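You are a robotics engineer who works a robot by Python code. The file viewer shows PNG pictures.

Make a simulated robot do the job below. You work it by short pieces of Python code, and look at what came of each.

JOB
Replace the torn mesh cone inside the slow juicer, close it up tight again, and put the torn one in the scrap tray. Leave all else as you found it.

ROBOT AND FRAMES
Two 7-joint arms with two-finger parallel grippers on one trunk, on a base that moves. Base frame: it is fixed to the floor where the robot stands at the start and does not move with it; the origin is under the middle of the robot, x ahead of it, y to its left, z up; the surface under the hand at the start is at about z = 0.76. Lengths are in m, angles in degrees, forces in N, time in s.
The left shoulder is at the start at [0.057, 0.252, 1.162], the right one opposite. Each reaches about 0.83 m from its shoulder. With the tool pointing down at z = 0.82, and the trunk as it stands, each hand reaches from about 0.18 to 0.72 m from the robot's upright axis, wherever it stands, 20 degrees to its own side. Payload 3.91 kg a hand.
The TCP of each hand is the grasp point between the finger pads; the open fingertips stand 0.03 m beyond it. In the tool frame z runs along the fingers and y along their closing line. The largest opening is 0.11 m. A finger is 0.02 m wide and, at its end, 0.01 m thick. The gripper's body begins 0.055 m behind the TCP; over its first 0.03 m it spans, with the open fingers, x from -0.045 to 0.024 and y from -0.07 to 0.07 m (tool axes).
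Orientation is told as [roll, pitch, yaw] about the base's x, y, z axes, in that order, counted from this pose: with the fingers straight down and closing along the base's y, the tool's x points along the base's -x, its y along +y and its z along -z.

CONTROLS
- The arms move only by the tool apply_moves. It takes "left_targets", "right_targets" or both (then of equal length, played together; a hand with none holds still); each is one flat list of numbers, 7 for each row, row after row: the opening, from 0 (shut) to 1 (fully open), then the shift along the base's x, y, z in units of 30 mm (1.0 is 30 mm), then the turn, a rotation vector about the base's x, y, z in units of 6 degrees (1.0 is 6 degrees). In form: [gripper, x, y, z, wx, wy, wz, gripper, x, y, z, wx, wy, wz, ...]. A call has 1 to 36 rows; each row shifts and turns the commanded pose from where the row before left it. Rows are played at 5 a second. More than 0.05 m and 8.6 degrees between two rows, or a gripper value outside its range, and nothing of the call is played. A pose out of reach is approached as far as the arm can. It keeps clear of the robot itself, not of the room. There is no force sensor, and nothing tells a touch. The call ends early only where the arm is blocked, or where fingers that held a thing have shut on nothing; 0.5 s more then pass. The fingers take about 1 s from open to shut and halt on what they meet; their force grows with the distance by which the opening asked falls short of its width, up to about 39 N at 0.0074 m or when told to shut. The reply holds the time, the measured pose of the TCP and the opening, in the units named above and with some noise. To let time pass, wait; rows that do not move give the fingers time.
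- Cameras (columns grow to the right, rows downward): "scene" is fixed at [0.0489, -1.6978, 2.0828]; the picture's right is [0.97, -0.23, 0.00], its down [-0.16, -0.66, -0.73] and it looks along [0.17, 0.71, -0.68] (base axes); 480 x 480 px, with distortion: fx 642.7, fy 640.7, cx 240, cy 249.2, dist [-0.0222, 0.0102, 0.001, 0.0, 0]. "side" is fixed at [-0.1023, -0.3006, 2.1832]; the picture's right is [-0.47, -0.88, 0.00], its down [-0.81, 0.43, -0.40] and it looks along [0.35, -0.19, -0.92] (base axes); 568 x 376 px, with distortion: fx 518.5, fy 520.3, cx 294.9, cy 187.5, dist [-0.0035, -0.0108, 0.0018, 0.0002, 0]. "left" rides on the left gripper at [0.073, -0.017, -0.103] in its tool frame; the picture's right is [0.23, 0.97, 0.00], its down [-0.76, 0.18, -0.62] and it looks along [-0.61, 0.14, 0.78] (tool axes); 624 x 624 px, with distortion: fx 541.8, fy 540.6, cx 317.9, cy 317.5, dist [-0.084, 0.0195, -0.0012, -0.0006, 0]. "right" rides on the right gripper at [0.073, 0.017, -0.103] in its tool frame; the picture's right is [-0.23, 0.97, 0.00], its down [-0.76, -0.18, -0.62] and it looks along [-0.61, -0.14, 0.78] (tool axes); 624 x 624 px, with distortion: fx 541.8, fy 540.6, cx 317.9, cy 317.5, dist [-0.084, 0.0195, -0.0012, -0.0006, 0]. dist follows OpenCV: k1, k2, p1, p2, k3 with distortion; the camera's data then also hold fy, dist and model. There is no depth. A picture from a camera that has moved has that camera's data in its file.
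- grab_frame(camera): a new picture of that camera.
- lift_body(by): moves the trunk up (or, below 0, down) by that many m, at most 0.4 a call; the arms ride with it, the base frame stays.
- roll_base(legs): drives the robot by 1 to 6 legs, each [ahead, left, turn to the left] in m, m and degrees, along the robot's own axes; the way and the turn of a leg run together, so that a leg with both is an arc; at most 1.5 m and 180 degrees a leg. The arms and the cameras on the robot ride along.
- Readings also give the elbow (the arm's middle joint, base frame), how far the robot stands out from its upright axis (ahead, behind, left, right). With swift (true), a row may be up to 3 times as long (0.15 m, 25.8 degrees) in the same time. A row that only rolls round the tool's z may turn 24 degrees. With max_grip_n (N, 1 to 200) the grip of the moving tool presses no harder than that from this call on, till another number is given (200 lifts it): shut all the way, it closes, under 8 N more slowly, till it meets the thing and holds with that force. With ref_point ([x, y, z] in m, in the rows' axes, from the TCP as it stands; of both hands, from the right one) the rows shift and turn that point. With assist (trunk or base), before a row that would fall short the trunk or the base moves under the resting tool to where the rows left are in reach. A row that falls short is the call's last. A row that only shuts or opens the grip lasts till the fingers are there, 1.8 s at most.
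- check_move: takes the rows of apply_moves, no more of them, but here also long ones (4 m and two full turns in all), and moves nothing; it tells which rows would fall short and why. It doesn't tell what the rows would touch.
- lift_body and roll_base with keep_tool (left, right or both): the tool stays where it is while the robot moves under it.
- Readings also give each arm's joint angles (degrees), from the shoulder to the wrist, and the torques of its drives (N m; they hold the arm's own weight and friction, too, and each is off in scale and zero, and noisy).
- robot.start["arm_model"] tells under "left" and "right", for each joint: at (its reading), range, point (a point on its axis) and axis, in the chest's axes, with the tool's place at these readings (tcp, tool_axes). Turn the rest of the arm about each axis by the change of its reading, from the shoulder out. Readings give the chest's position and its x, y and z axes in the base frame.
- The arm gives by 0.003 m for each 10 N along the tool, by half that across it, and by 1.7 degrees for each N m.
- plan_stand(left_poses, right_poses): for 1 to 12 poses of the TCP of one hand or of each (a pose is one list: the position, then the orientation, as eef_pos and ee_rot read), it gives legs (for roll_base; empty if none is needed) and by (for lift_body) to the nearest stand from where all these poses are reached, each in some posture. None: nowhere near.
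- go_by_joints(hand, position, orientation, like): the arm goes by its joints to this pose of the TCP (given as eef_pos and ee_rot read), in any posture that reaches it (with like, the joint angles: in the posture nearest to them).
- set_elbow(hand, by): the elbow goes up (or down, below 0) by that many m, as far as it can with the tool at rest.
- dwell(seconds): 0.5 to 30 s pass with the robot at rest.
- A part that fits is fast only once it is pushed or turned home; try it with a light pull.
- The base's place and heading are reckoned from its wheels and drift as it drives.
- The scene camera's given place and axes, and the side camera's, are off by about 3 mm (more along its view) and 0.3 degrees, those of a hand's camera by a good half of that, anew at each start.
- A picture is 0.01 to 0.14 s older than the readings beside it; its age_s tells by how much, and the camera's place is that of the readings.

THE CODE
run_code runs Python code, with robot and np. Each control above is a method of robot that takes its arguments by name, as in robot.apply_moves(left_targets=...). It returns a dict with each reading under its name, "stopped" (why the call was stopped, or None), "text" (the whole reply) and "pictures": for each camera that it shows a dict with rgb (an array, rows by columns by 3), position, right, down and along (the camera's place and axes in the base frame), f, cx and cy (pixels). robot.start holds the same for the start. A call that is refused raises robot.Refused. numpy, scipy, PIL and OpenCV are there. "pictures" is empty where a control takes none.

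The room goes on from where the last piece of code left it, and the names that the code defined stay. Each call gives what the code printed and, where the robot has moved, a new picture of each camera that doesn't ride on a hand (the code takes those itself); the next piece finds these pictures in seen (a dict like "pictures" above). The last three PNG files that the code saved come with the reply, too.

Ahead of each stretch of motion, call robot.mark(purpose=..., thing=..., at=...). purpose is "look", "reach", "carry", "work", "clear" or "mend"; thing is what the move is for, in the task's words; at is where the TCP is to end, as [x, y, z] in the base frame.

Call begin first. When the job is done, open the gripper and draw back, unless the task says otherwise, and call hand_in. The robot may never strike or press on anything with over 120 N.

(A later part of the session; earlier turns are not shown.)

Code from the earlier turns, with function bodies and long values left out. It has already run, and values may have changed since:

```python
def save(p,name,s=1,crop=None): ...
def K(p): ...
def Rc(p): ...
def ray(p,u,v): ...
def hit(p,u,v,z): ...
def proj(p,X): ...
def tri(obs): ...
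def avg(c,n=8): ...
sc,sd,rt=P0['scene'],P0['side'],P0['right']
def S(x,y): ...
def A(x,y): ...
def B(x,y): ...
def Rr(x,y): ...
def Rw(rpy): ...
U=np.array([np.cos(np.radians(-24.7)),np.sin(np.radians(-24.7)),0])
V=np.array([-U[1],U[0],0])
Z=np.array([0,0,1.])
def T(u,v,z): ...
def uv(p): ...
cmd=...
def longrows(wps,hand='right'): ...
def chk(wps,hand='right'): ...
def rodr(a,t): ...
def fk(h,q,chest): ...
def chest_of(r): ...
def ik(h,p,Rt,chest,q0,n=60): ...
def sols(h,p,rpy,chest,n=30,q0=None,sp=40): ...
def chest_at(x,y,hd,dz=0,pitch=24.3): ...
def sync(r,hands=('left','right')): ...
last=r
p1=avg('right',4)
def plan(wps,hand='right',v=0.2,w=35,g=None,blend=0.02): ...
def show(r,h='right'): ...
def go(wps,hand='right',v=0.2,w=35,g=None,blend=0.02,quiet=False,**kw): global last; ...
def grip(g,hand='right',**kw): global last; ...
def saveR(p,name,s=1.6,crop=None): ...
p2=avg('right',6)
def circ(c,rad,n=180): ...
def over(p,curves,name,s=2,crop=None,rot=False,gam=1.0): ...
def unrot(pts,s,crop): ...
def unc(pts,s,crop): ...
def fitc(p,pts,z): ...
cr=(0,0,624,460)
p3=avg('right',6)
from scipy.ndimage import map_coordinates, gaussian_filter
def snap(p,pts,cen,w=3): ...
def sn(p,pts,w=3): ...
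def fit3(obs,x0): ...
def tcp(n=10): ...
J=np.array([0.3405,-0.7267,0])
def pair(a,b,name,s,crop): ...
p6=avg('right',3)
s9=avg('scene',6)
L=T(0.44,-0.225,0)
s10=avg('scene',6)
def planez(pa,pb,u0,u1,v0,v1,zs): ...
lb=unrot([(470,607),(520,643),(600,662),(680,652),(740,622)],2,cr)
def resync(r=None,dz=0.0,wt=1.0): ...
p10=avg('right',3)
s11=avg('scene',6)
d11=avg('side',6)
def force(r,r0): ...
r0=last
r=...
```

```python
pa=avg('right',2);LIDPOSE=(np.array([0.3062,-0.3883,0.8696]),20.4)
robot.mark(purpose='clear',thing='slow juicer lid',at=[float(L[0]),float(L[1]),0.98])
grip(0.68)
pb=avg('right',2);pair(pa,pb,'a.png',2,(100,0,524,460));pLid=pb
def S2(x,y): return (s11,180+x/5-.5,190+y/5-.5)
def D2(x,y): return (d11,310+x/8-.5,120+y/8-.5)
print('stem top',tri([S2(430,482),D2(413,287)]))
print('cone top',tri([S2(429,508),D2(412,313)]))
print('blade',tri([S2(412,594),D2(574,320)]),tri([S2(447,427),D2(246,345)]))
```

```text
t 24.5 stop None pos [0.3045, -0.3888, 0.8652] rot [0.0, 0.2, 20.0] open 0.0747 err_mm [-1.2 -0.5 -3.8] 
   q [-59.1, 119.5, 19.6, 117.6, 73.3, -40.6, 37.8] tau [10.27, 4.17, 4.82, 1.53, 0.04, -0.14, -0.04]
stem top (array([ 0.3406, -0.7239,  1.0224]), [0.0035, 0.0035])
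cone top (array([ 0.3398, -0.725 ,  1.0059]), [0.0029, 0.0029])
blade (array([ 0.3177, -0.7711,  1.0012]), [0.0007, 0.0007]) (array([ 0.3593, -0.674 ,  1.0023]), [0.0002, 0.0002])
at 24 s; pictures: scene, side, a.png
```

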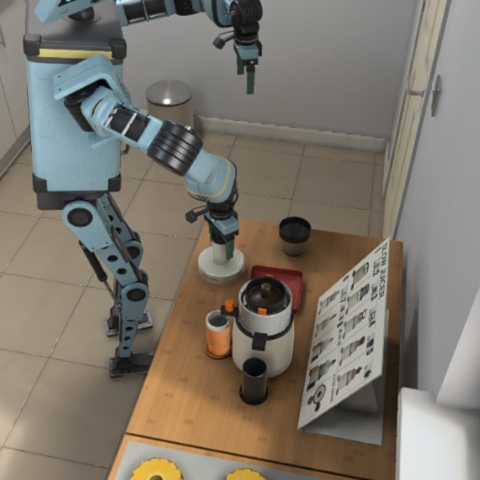

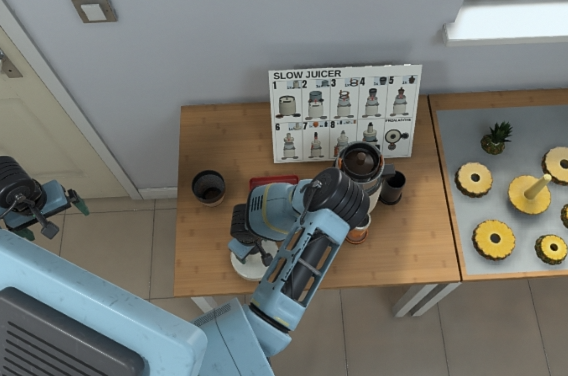

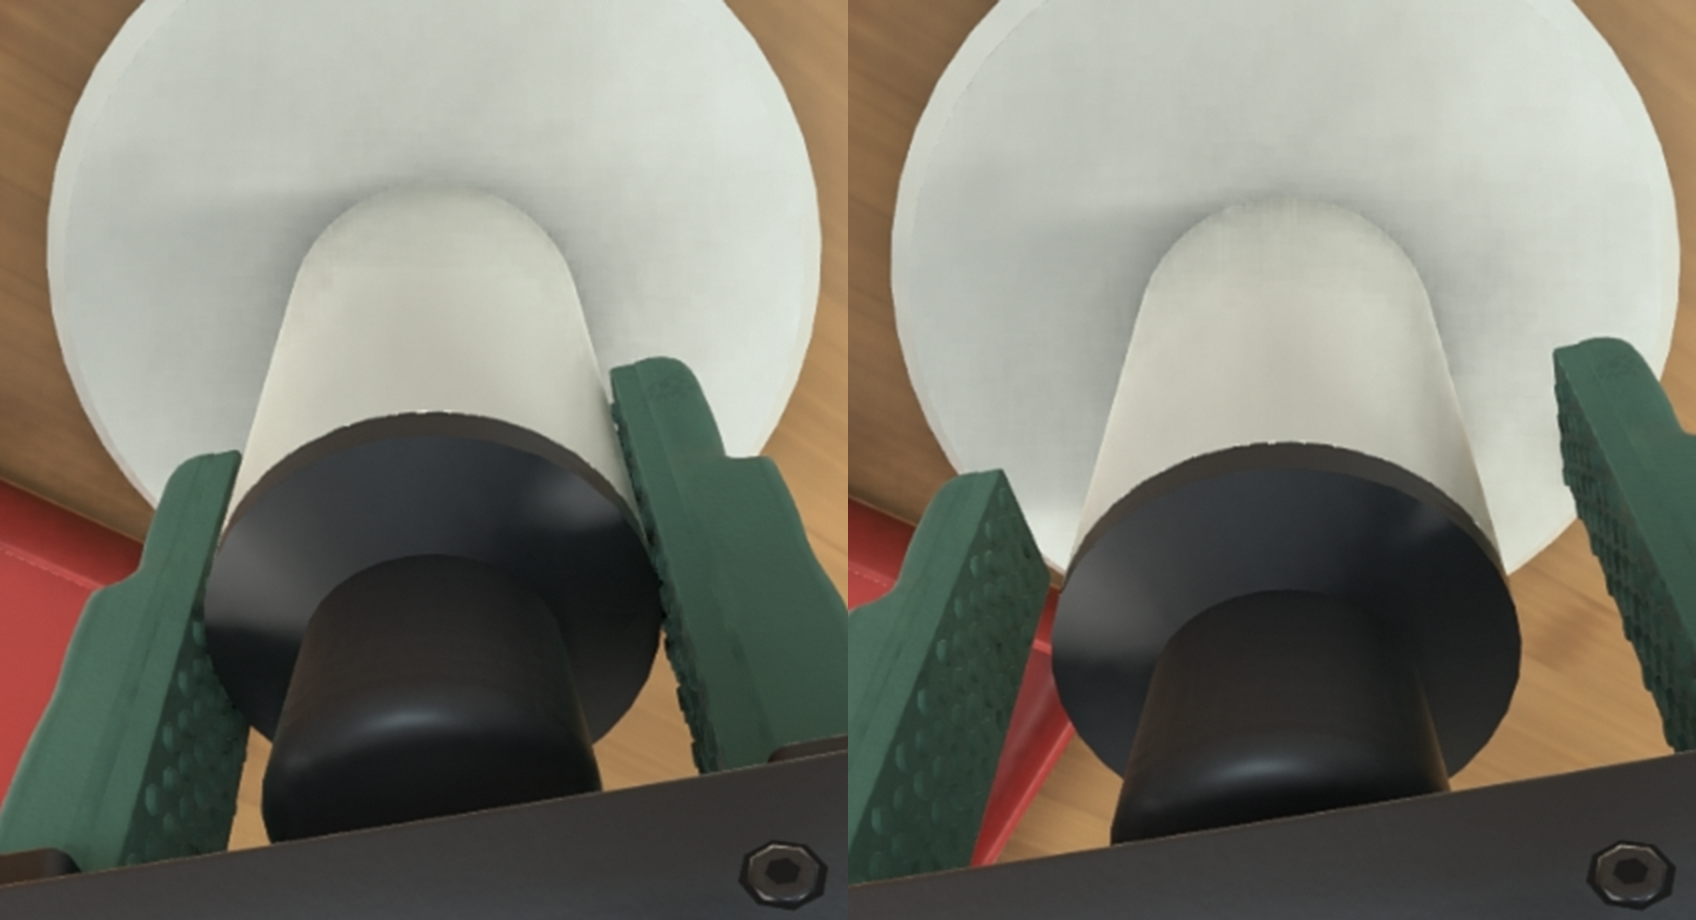

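```python
resync()
robot.mark(purpose='reach',thing='auger of the slow juicer',at=[0.3405,-0.7267,1.03])
r=go([(L+1.0*Z,[0,0,20]),(T(0.51,-0.35,1.10),[0,0,0]),(J+1.105*Z,[0,0,-25])],v=0.22,g=0.6,blend=0.04)
q1=avg('right',5);saveR(q1,'a.png',2,(0,0,624,460));print(tcp(1))
```

```text
resync by [-1.3 -0.3 -3.4]
t 27.6 stop None pos [0.3411, -0.724, 1.1053] rot [0.0, 0.2, -24.6] open 0.0657 err_mm [0.6 2.7 0.3] 
   q [-18.9, 102.9, 16.4, 62.1, 105.5, -85.2, 0.9] tau [8.58, 15.53, 6.35, -1.3, 0.06, 0.01, -0.06]
(array([ 0.3415, -0.7245,  1.1054]), array([ -0.1099,   0.0873, -24.4232]), array([0., 0., 0.]))
at 28 s; pictures: scene, side, a.png
```

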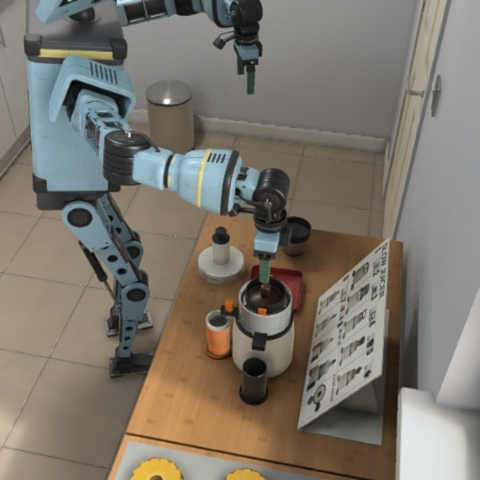

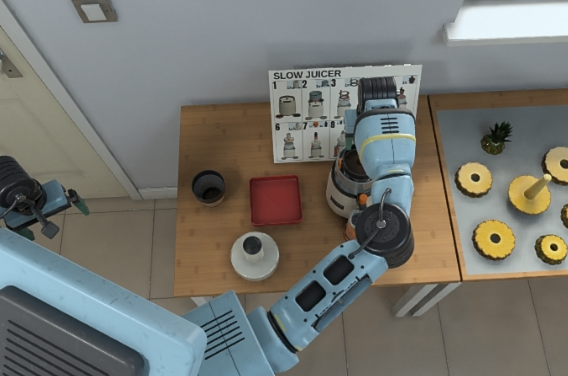

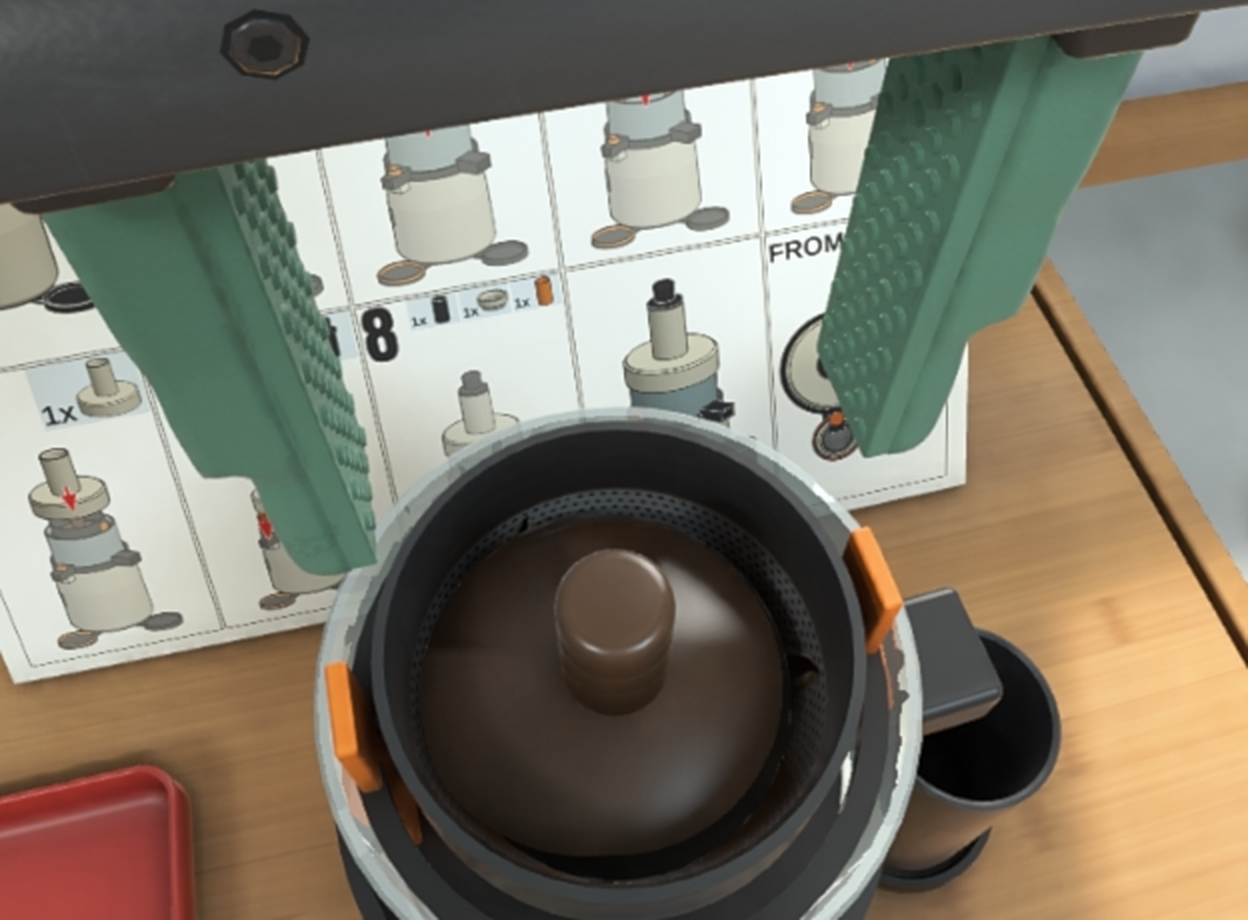

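```python
stem=unrot([(555,605),(565,572),(590,553),(620,548),(650,558),(670,582),(675,610)],2,cr)
rimo=unrot([(372,660),(378,590),(410,520),(470,460),(540,426),(620,417),(700,432),(770,472),(830,535),(866,650),(850,745)],2,cr)
rimi=unrot([(383,655),(390,592),(420,528),(476,470),(545,437),(620,428),(697,443),(764,481),(820,542),(854,650),(838,738),(790,810),(715,864),(620,884),(525,864),(450,810),(400,737)],2,cr)
bowl=unrot([(315,710),(325,630),(420,485),(500,430),(620,407),(720,425),(800,468),(850,520),(921,715),(905,815),(865,890),(330,810),(370,890)],2,cr)
base=unrot([(563,680),(580,703),(615,714),(650,702),(666,678)],2,cr)
for z in [1.018,1.021,1.024]: print('stem',z,fitc(q1,sn(q1,stem,1),z))
for z in [0.99,0.995,1.0]: print('stem base',z,fitc(q1,base,z))
for z in [1.002,1.005,1.008]: print('rim out',z,fitc(q1,sn(q1,rimo,1),z),'in',fitc(q1,sn(q1,rimi,1),z))
for z in [0.985,0.99,0.995]: print('bowl',z,fitc(q1,sn(q1,bowl,1),z))
over(q1,[],'a.png',4,(150,0,480,270),True,0.6)
```

```text
stem 1.018 (array([ 0.3423, -0.7261]), np.float64(0.0112), 3e-05)
stem 1.021 (array([ 0.3414, -0.7254]), np.float64(0.011), 3e-05)
stem 1.024 (array([ 0.3405, -0.7247]), np.float64(0.0108), 3e-05)
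stem base 0.99 (array([ 0.3423, -0.7261]), np.float64(0.0112), 6e-05)
stem base 0.995 (array([ 0.3409, -0.725 ]), np.float64(0.0109), 6e-05)
stem base 1.0 (array([ 0.3395, -0.7239]), np.float64(0.0107), 6e-05)
rim out 1.002 (array([ 0.3436, -0.7277]), np.float64(0.0484), 0.00049) in (array([ 0.3435, -0.7279]), np.float64(0.0456), 0.00047)
rim out 1.005 (array([ 0.3427, -0.727 ]), np.float64(0.0477), 0.00049) in (array([ 0.3426, -0.7272]), np.float64(0.045), 0.00046)
rim out 1.008 (array([ 0.3418, -0.7263]), np.float64(0.047), 0.00048) in (array([ 0.3417, -0.7264]), np.float64(0.0443), 0.00045)
bowl 0.985 (array([ 0.3421, -0.7273]), np.float64(0.0626), 0.00047)
bowl 0.99 (array([ 0.3408, -0.7262]), np.float64(0.0612), 0.00046)
bowl 0.995 (array([ 0.3394, -0.7251]), np.float64(0.0598), 0.00045)
at 28 s; pictures: a.png
```

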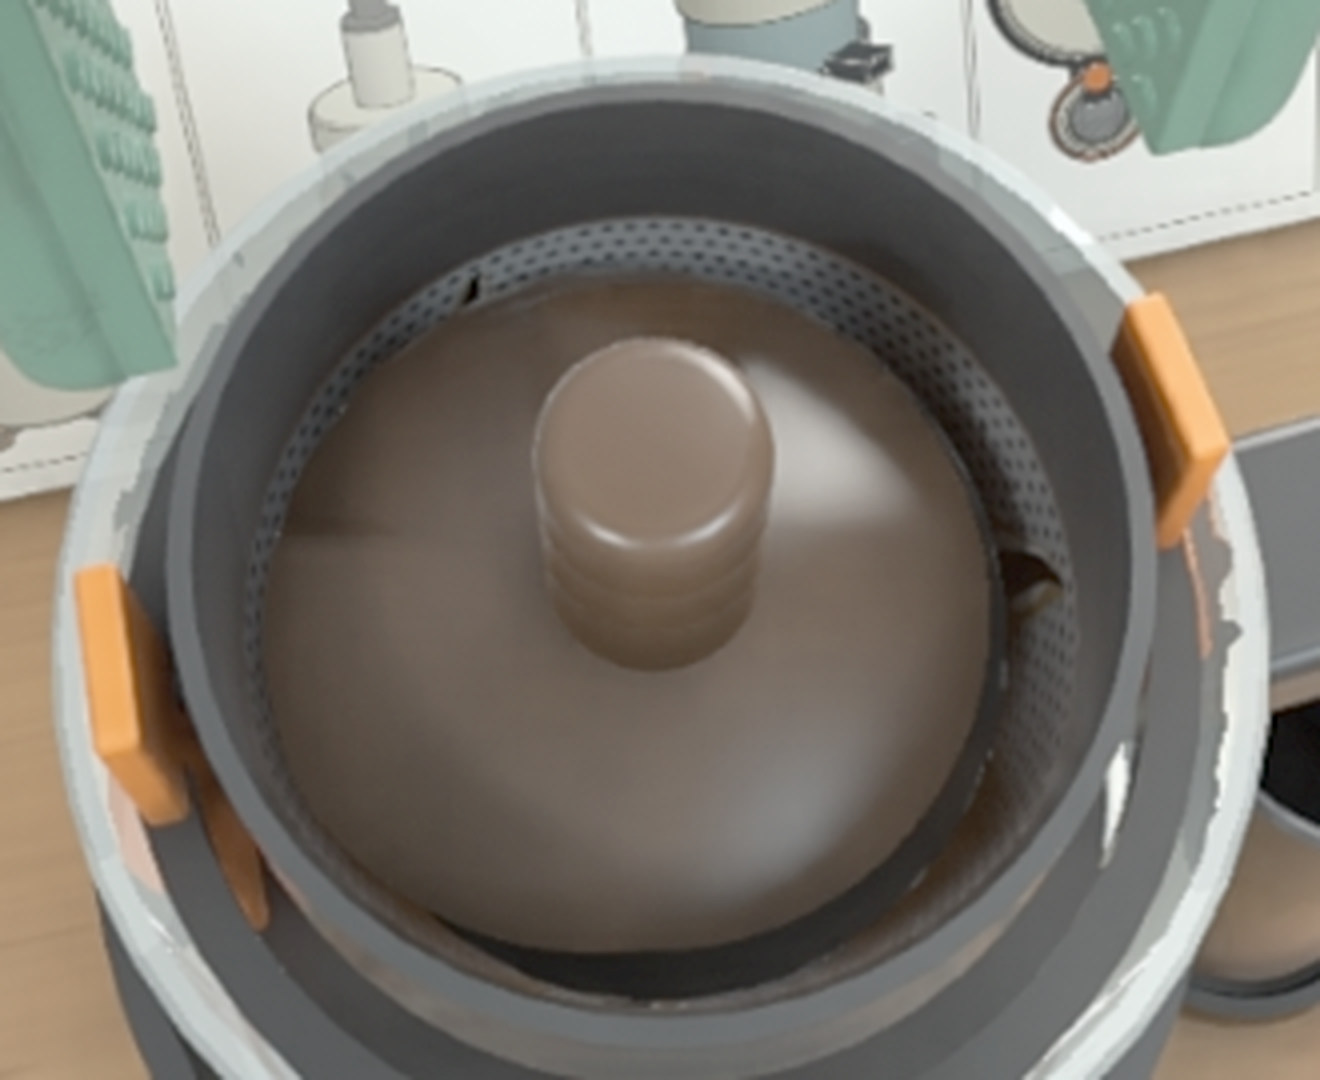

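```python
resync()
JA=np.array([0.3418,-0.7257,0])
r=go([(JA+1.08*Z,[0,0,-25]),(JA+1.027*Z,[0,0,-25])],v=0.12,g=0.4)
q2=avg('right',5);print(tcp(1))
over(q2,[circ(JA+1.0195*Z,0.011,60),circ(JA+0.991*Z,0.011,60),circ([0.3425,-0.7268,1.006],0.0475),circ([0.3416,-0.7269,0.987],0.062)],'a.png',2,cr,True,0.7)
```

```text
resync by [0.8 2.4 0.4]
t 29.1 stop None pos [0.3424, -0.7275, 1.0265] rot [-0.2, 0.2, -25.1] open 0.0439 err_mm [ 0.6 -1.8 -0.5] 
   q [-34.2, 103.2, 17.8, 61.0, 111.6, -73.0, -0.5] tau [9.14, 12.63, 5.9, -2.37, 0.02, -0.12, -0.09]
(array([ 0.3422, -0.7265,  1.0264]), array([ -0.217 ,   0.1562, -24.8325]), array([0., 0., 0.]))
at 29 s; pictures: scene, side, a.png
```

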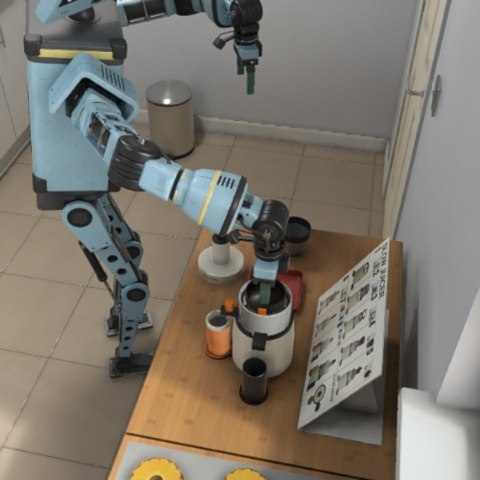

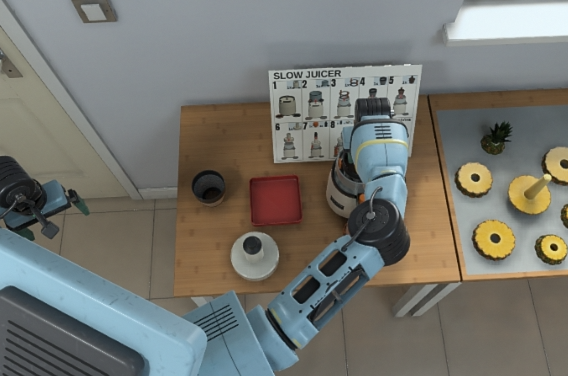

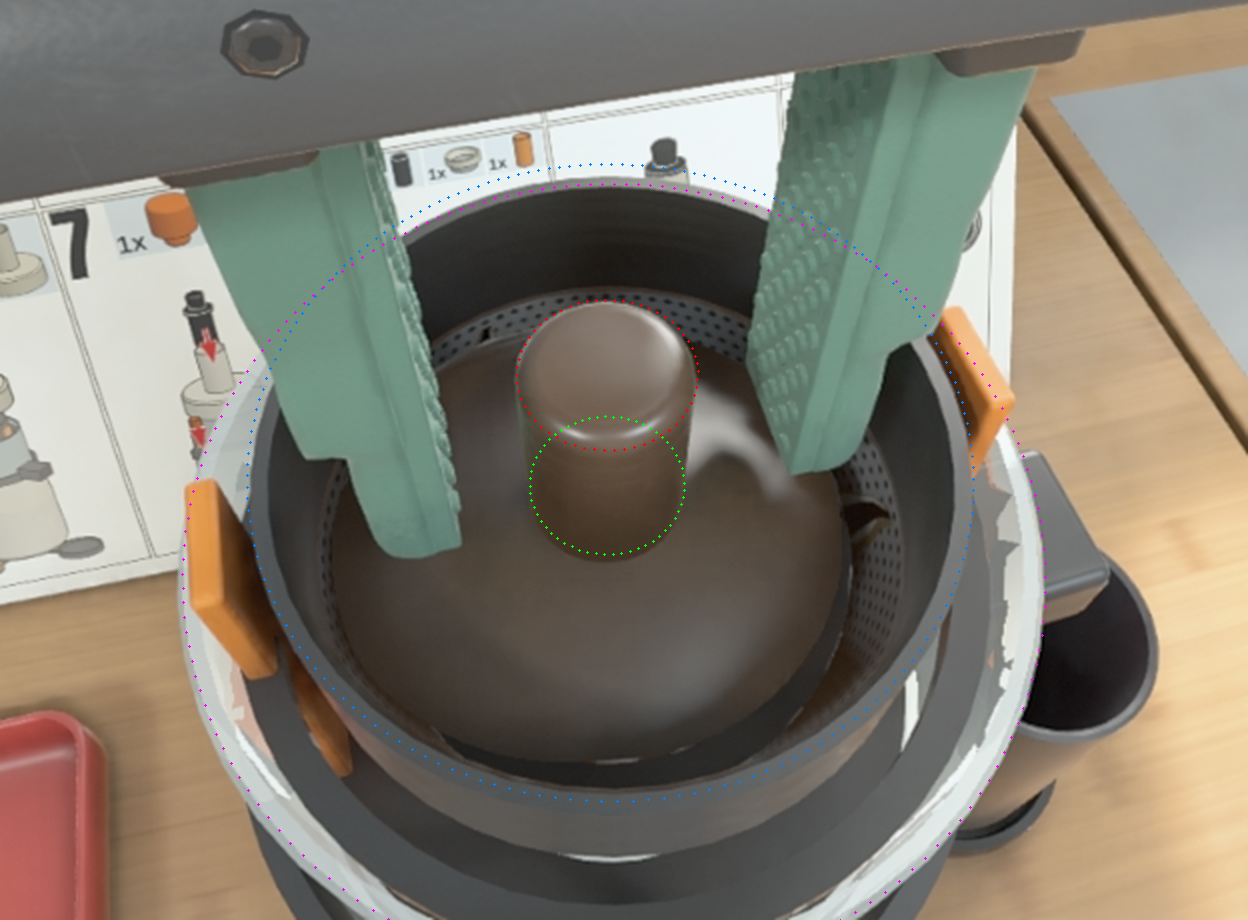

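```python
r0=grip(0.0);print(tcp(1));q3=avg('right',3);AUG=(np.array(r0['right_eef_pos'])+tcp(1)[0])/2
AP=T(0.455,-0.385,0)
robot.mark(purpose='carry',thing='auger of the slow juicer',at=[float(AP[0]),float(AP[1]),0.875])
r=go([(JA+1.045*Z,[0,0,-25])],v=0.04);print(force(r,r0))
q4=avg('right',3);pair(q3,q4,'a.png',2,(60,0,560,460))
s12=avg('scene',4);pair(s11,s12,'b.png',6,(195,235,315,410))
```

```text
t 30.0 stop None pos [0.3425, -0.7272, 1.0264] rot [-0.1, 0.1, -25.1] open 0.0206 err_mm [ 0.7 -1.5 -0.6] 
   q [-34.1, 103.1, 17.8, 61.0, 111.6, -73.0, -0.5] tau [8.43, 12.76, 6.09, -3.06, -0.05, -0.08, -0.14]
(array([ 0.3423, -0.7263,  1.0263]), array([ -0.1216,   0.1352, -24.8168]), array([0., 0., 0.]))
t 31.1 stop None pos [0.3426, -0.7274, 1.0432] rot [0.3, 0.2, -25.0] open 0.0206 err_mm [ 0.8 -1.7 -1.8] 
   q [-30.5, 102.8, 17.6, 60.9, 110.3, -76.0, -0.5] tau [9.1, 14.34, 6.23, -3.15, -0.55, 0.06, -0.08]
[-0.2  0.4 -2.4]
at 31 s; pictures: scene, side, a.png, b.png
```

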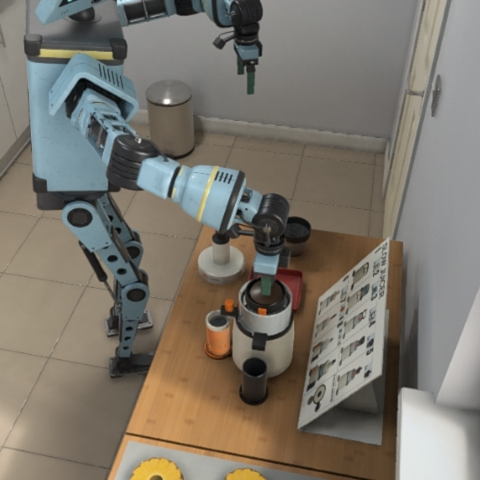

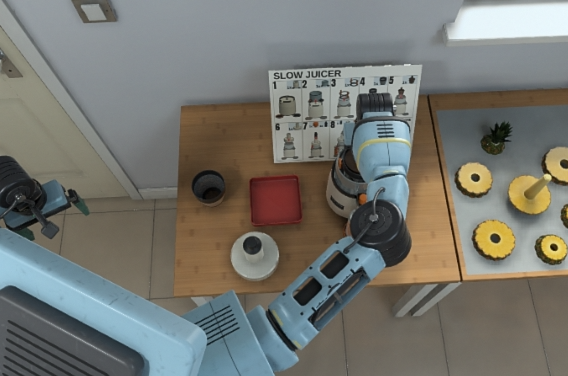

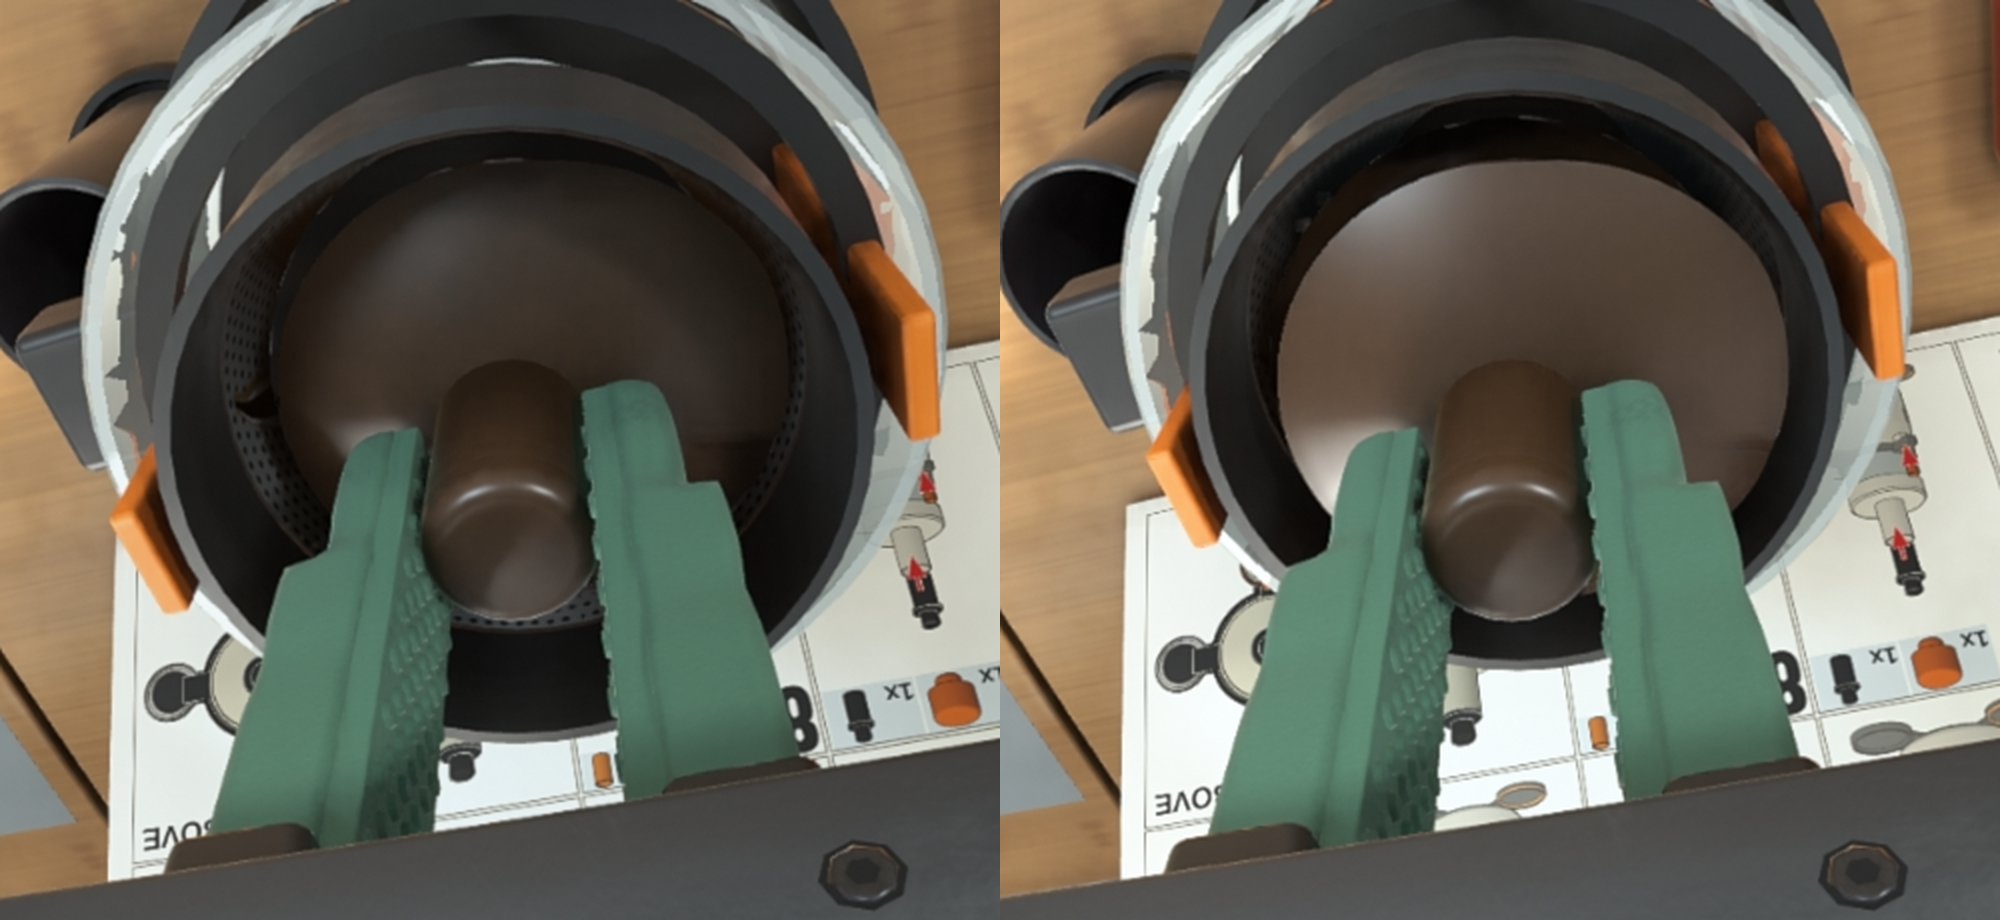

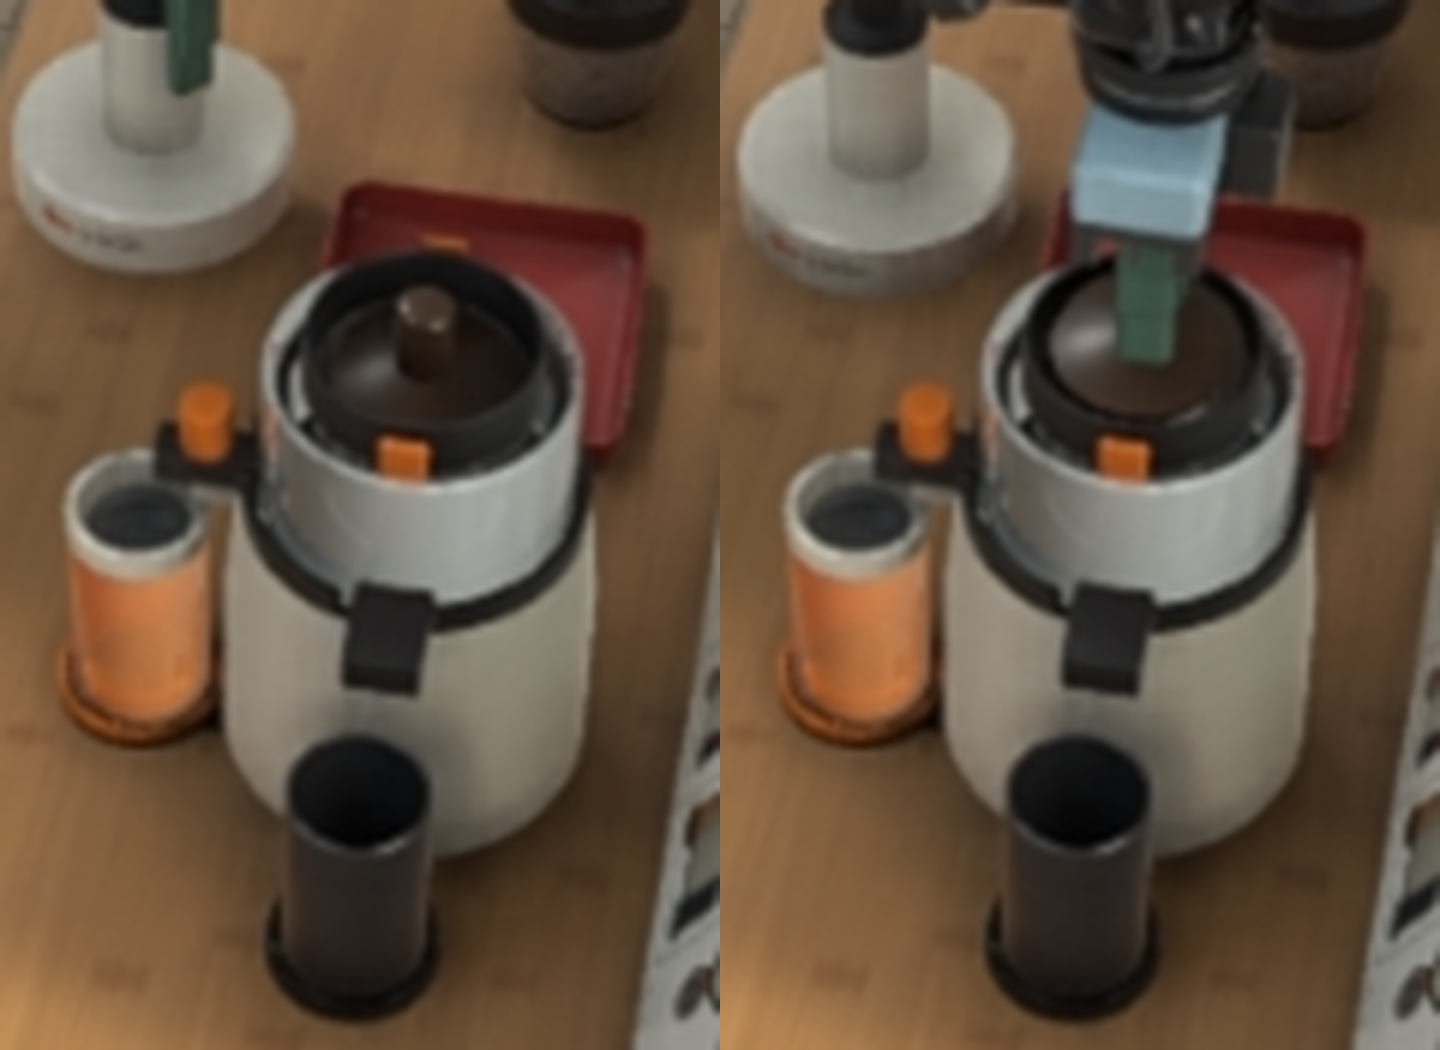

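```python
r=go([(JA+1.155*Z,[0,0,-25])],v=0.12)
s13=avg('scene',8);c=np.array(r['right_eef_pos'])
over(s13,[circ(c-0.11*Z,0.025,30),circ([0.3425,-0.7268,1.005],0.0475,40)],'b.png',9,(225,215,310,340),False,0.55)
q5=avg('right',3);over(q5,[],'a.png',1.6,cr,True,0.6)
```

```text
t 32.8 stop None pos [0.3421, -0.7296, 1.1563] rot [-0.2, 0.2, -25.0] open 0.0206 err_mm [ 0.3 -3.9  1.3] 
   q [-17.0, 106.4, 17.8, 57.7, 107.0, -90.7, -1.0] tau [8.72, 17.4, 6.95, -2.14, 0.18, -0.03, -0.13]
at 33 s; pictures: scene, side, b.png, a.png
```

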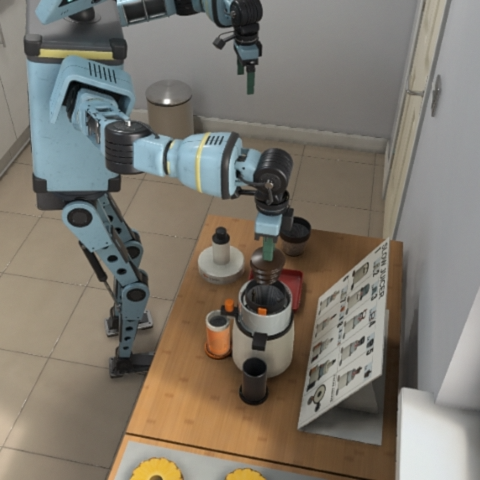

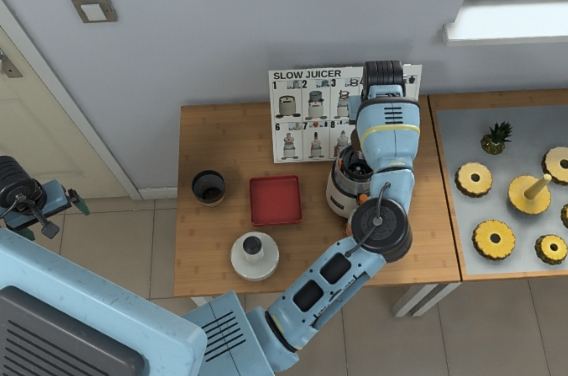

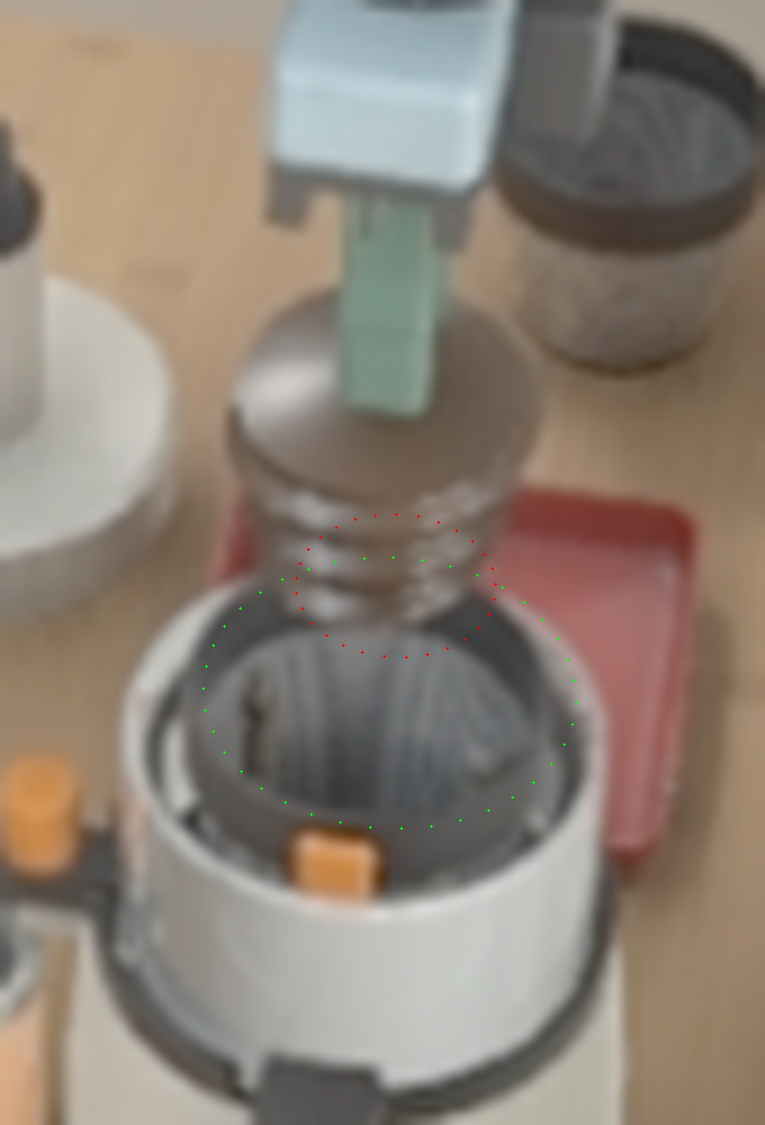

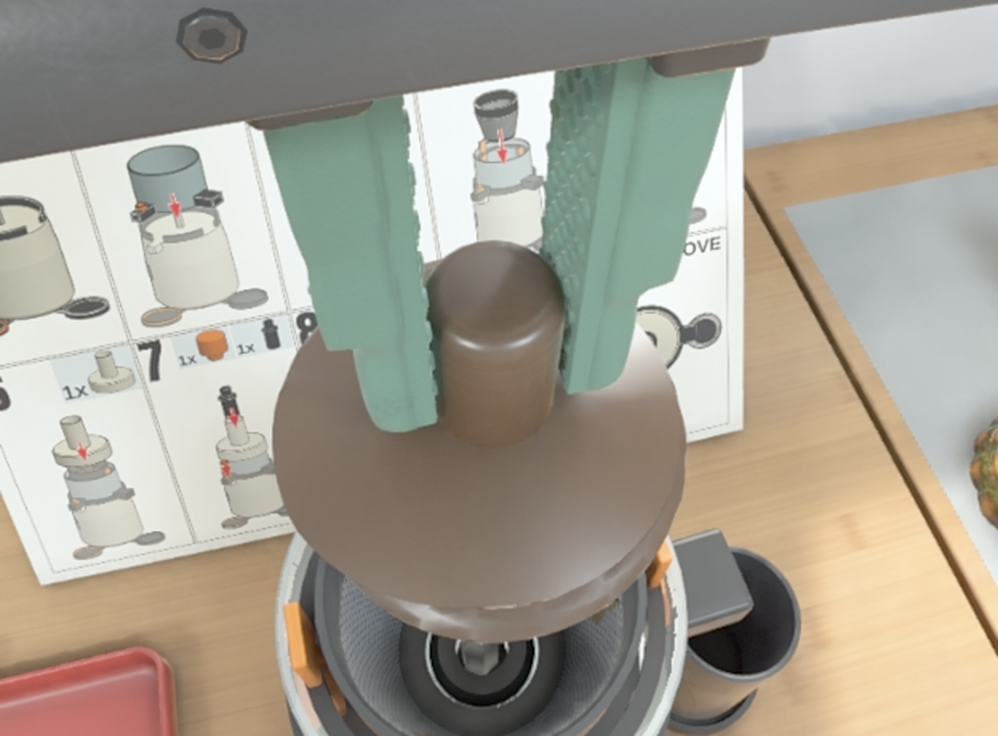

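```python
r=go([(T(0.50,-0.42,1.145),[0,0,-25]),(AP+1.0*Z,[0,0,-25]),(AP+0.882*Z,[0,0,-25])],v=0.18,blend=0.04)
s14=avg('scene',8);c=np.array(r['right_eef_pos']);print(tcp(1))
over(s14,[circ(c-0.10*Z,0.02,30),circ([c[0],c[1],0.762],0.02,40),circ(c-0.042*Z,0.037,40)],'b.png',10,(180,230,270,340),False,0.55)
```

```text
t 35.7 stop None pos [0.2538, -0.5435, 0.8794] rot [-0.3, 0.1, -25.0] open 0.0207 err_mm [ 1.3 -3.6 -2.6] 
   q [-30.4, 67.2, 21.7, 108.3, 66.6, -78.2, 34.0] tau [4.3, 10.89, 7.46, 3.9, 0.08, -0.01, -0.06]
(array([ 0.2544, -0.5442,  0.8793]), array([ -0.1725,   0.091 , -24.8166]), array([0., 0., 0.]))
at 36 s; pictures: scene, side, b.png
```

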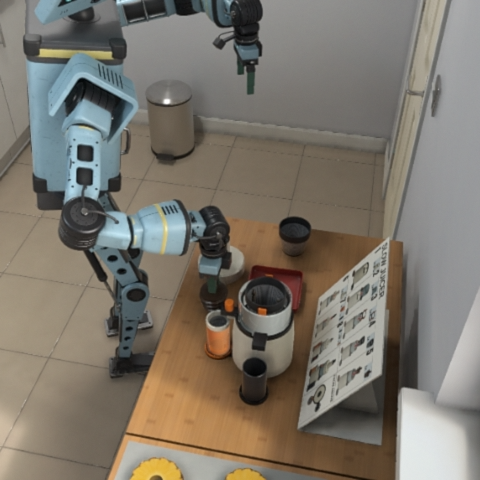

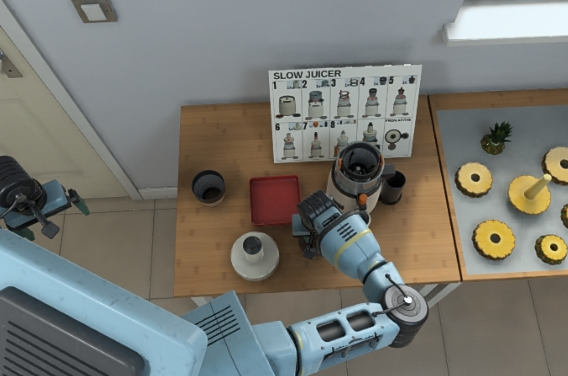

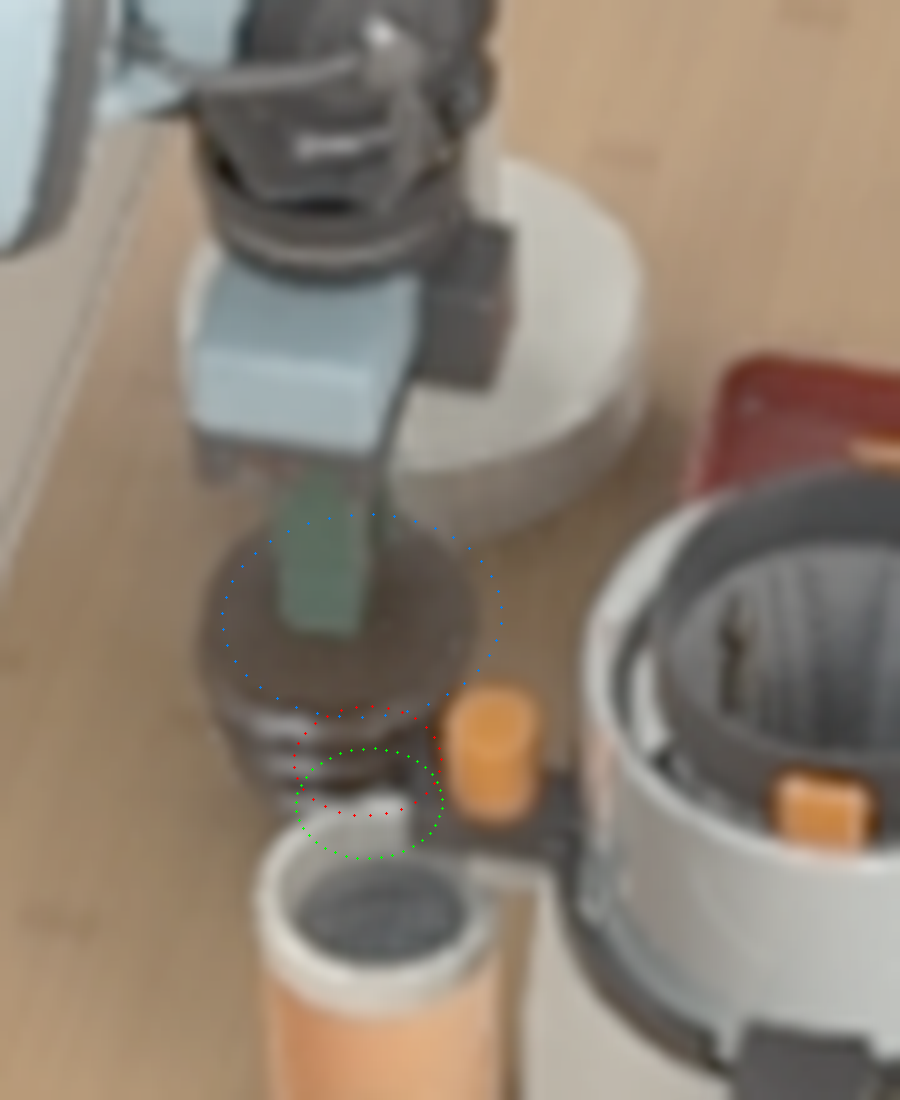

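```python
def meas(r=None): r=r or last; return (np.array(r['right_eef_pos'])+tcp(1)[0])/2
def rel(d,rpy=None,**k): return go([(cmd['right'][0]+np.array(d,float),rpy)],**k)
r0=last;e0=meas()[2]-cmd['right'][0][2]
for dz in [-0.014,-0.004,-0.003]:
    r=rel([0,0,dz],v=0.035);f=force(r,r0);e=meas()[2]-cmd['right'][0][2]-e0;print(f,meas(),round(e*1000,1))
    if f[2]>3.0: break
```

```text
t 37.0 stop None pos [0.2539, -0.5444, 0.8676] rot [-0.2, 0.1, -25.0] open 0.0207 err_mm [ 1.4 -4.5 -0.4] 
   q [-28.7, 67.2, 18.4, 107.2, 65.9, -76.5, 34.2] tau [4.41, 11.45, 7.26, 3.27, 0.05, 0.0, -0.09]
[-0.3  1.4  0.5] [ 0.2532 -0.5438  0.8672] 1.9
t 37.6 stop None pos [0.254, -0.5432, 0.8638] rot [-0.3, 0.1, -25.0] open 0.0207 err_mm [ 1.5 -3.3 -0.2] 
   q [-28.2, 67.2, 17.5, 106.8, 65.7, -76.1, 34.2] tau [3.09, 10.59, 7.19, 3.45, 0.02, -0.01, -0.11]
[1.7 0.9 0.8] [ 0.2541 -0.5427  0.8638] 2.4
t 38.1 stop None pos [0.254, -0.5428, 0.8638] rot [-0.4, 0.1, -25.1] open 0.0207 err_mm [ 1.5 -2.9  2.8] 
   q [-27.9, 67.3, 17.0, 106.7, 65.5, -76.1, 34.4] tau [2.43, 9.71, 5.03, 3.07, 0.56, 0.25, -0.09]
[ 0.1 -0.3  7. ] [ 0.254  -0.5431  0.8641] 5.8
at 38 s; pictures: scene, side
```

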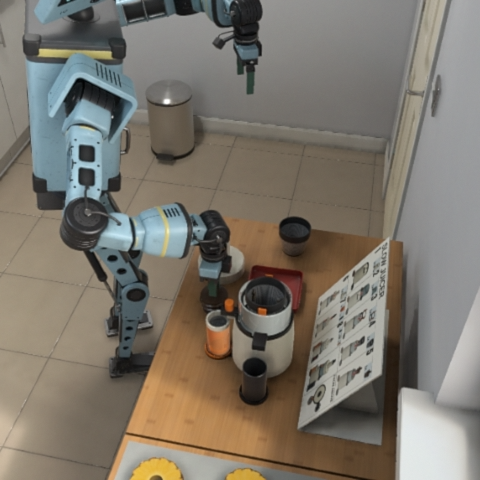

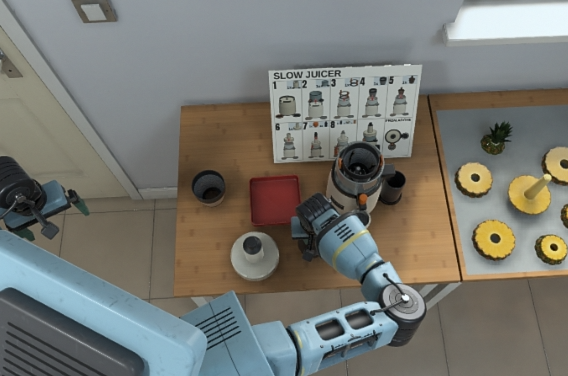

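```python
AUGT=meas();pa=avg('right',2)
robot.mark(purpose='clear',thing='auger of the slow juicer',at=[float(AUGT[0]),float(AUGT[1]),0.98])
r=robot.apply_moves(right_targets=[0.12,0,0,0.08,0,0,0, 0.2,0,0,0,0,0,0, 0.42,0,0,0,0,0,0]);last=r
cmd['right'][0]=cmd['right'][0]+0.0024*Z;cmd['right'][2]=0.42;show(r)
pb=avg('right',2);pair(pa,pb,'a.png',2,(100,0,524,460));pAug=pb
```

```text
t 38.8 stop None pos [0.2539, -0.5424, 0.8626] rot [-0.4, 0.2, -25.1] open 0.0463 err_mm [ 1.4 -2.5 -0.8] 
   q [-28.0, 67.3, 17.0, 106.8, 65.4, -76.0, 34.4] tau [4.0, 10.59, 6.79, 2.96, 0.15, -0.01, -0.13]
at 39 s; pictures: scene, side, a.png
```

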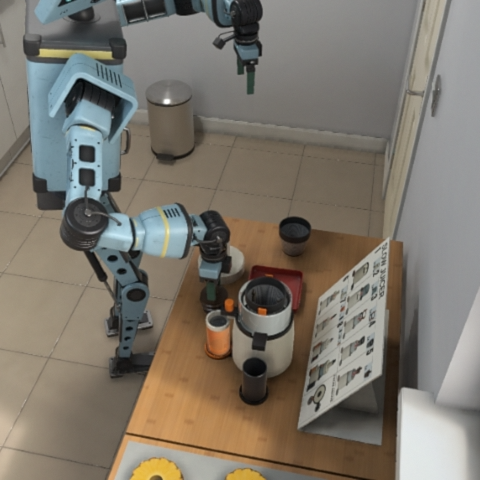

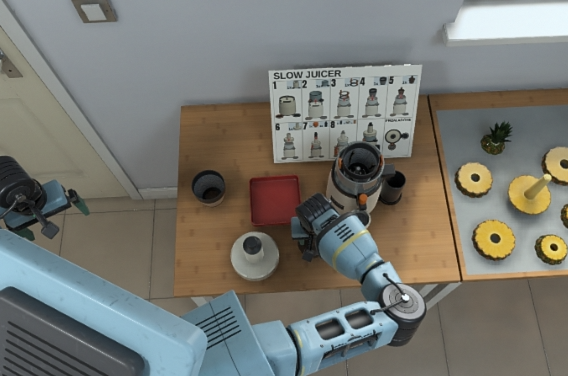

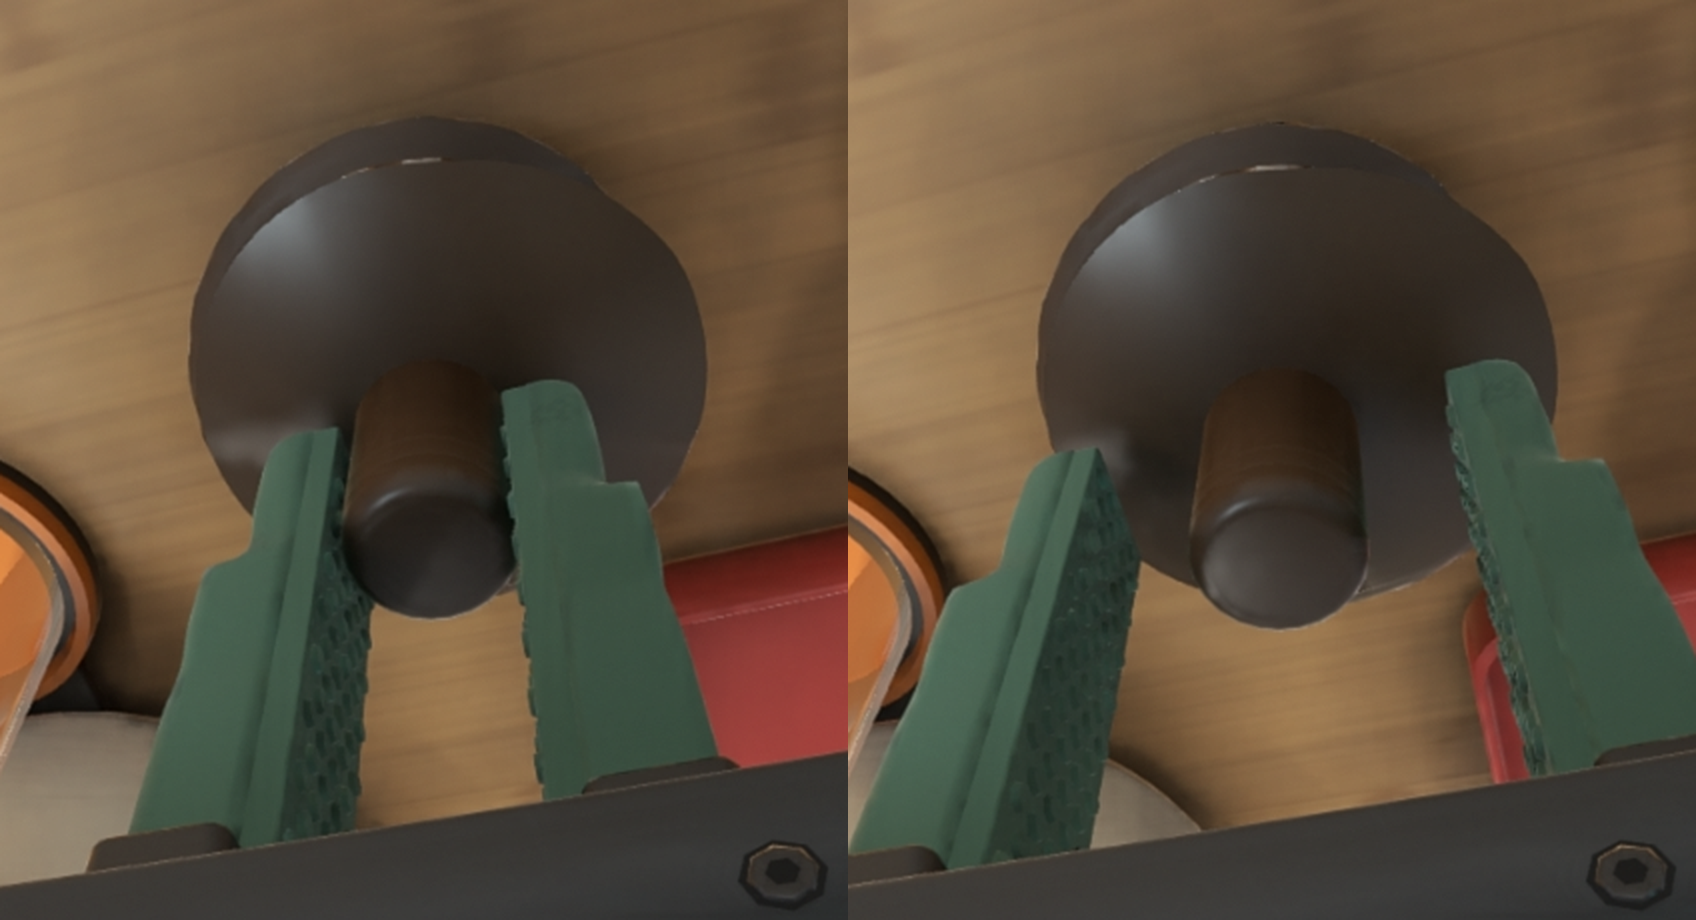

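```python
resync()
JC=np.array([0.3425,-0.7268,0]);a=cmd['right'][0]*[1,1,0]
robot.mark(purpose='reach',thing='torn mesh cone',at=[0.3425,-0.7268,1.021])
r=go([(a+1.04*Z,[0,0,-20]),(T(0.52,-0.44,1.085),[0,0,5]),(JC+1.075*Z,[0,0,30])],v=0.2,g=1.0,blend=0.03)
q6=avg('right',5);print(tcp(1))
over(q6,[circ(JC+1.005*Z,0.0475,60),circ([0.3416,-0.7269,0.987],0.062,60)],'a.png',2,cr,True,0.65)
```

```text
resync by [ 1.3 -2.8 -0.5]
t 42.0 stop None pos [0.3434, -0.7275, 1.074] rot [0.1, 0.1, 30.3] open 0.1101 err_mm [ 0.9 -0.7 -1. ] 
   q [-37.2, 98.9, 36.9, 61.0, 100.0, -85.1, -53.9] tau [8.31, 12.83, 6.74, -0.8, 0.09, -0.13, -0.12]
(array([ 0.3439, -0.7272,  1.0743]), array([ 0.1279, -0.0126, 30.4837]), array([0., 0., 0.]))
at 42 s; pictures: scene, side, a.png
```

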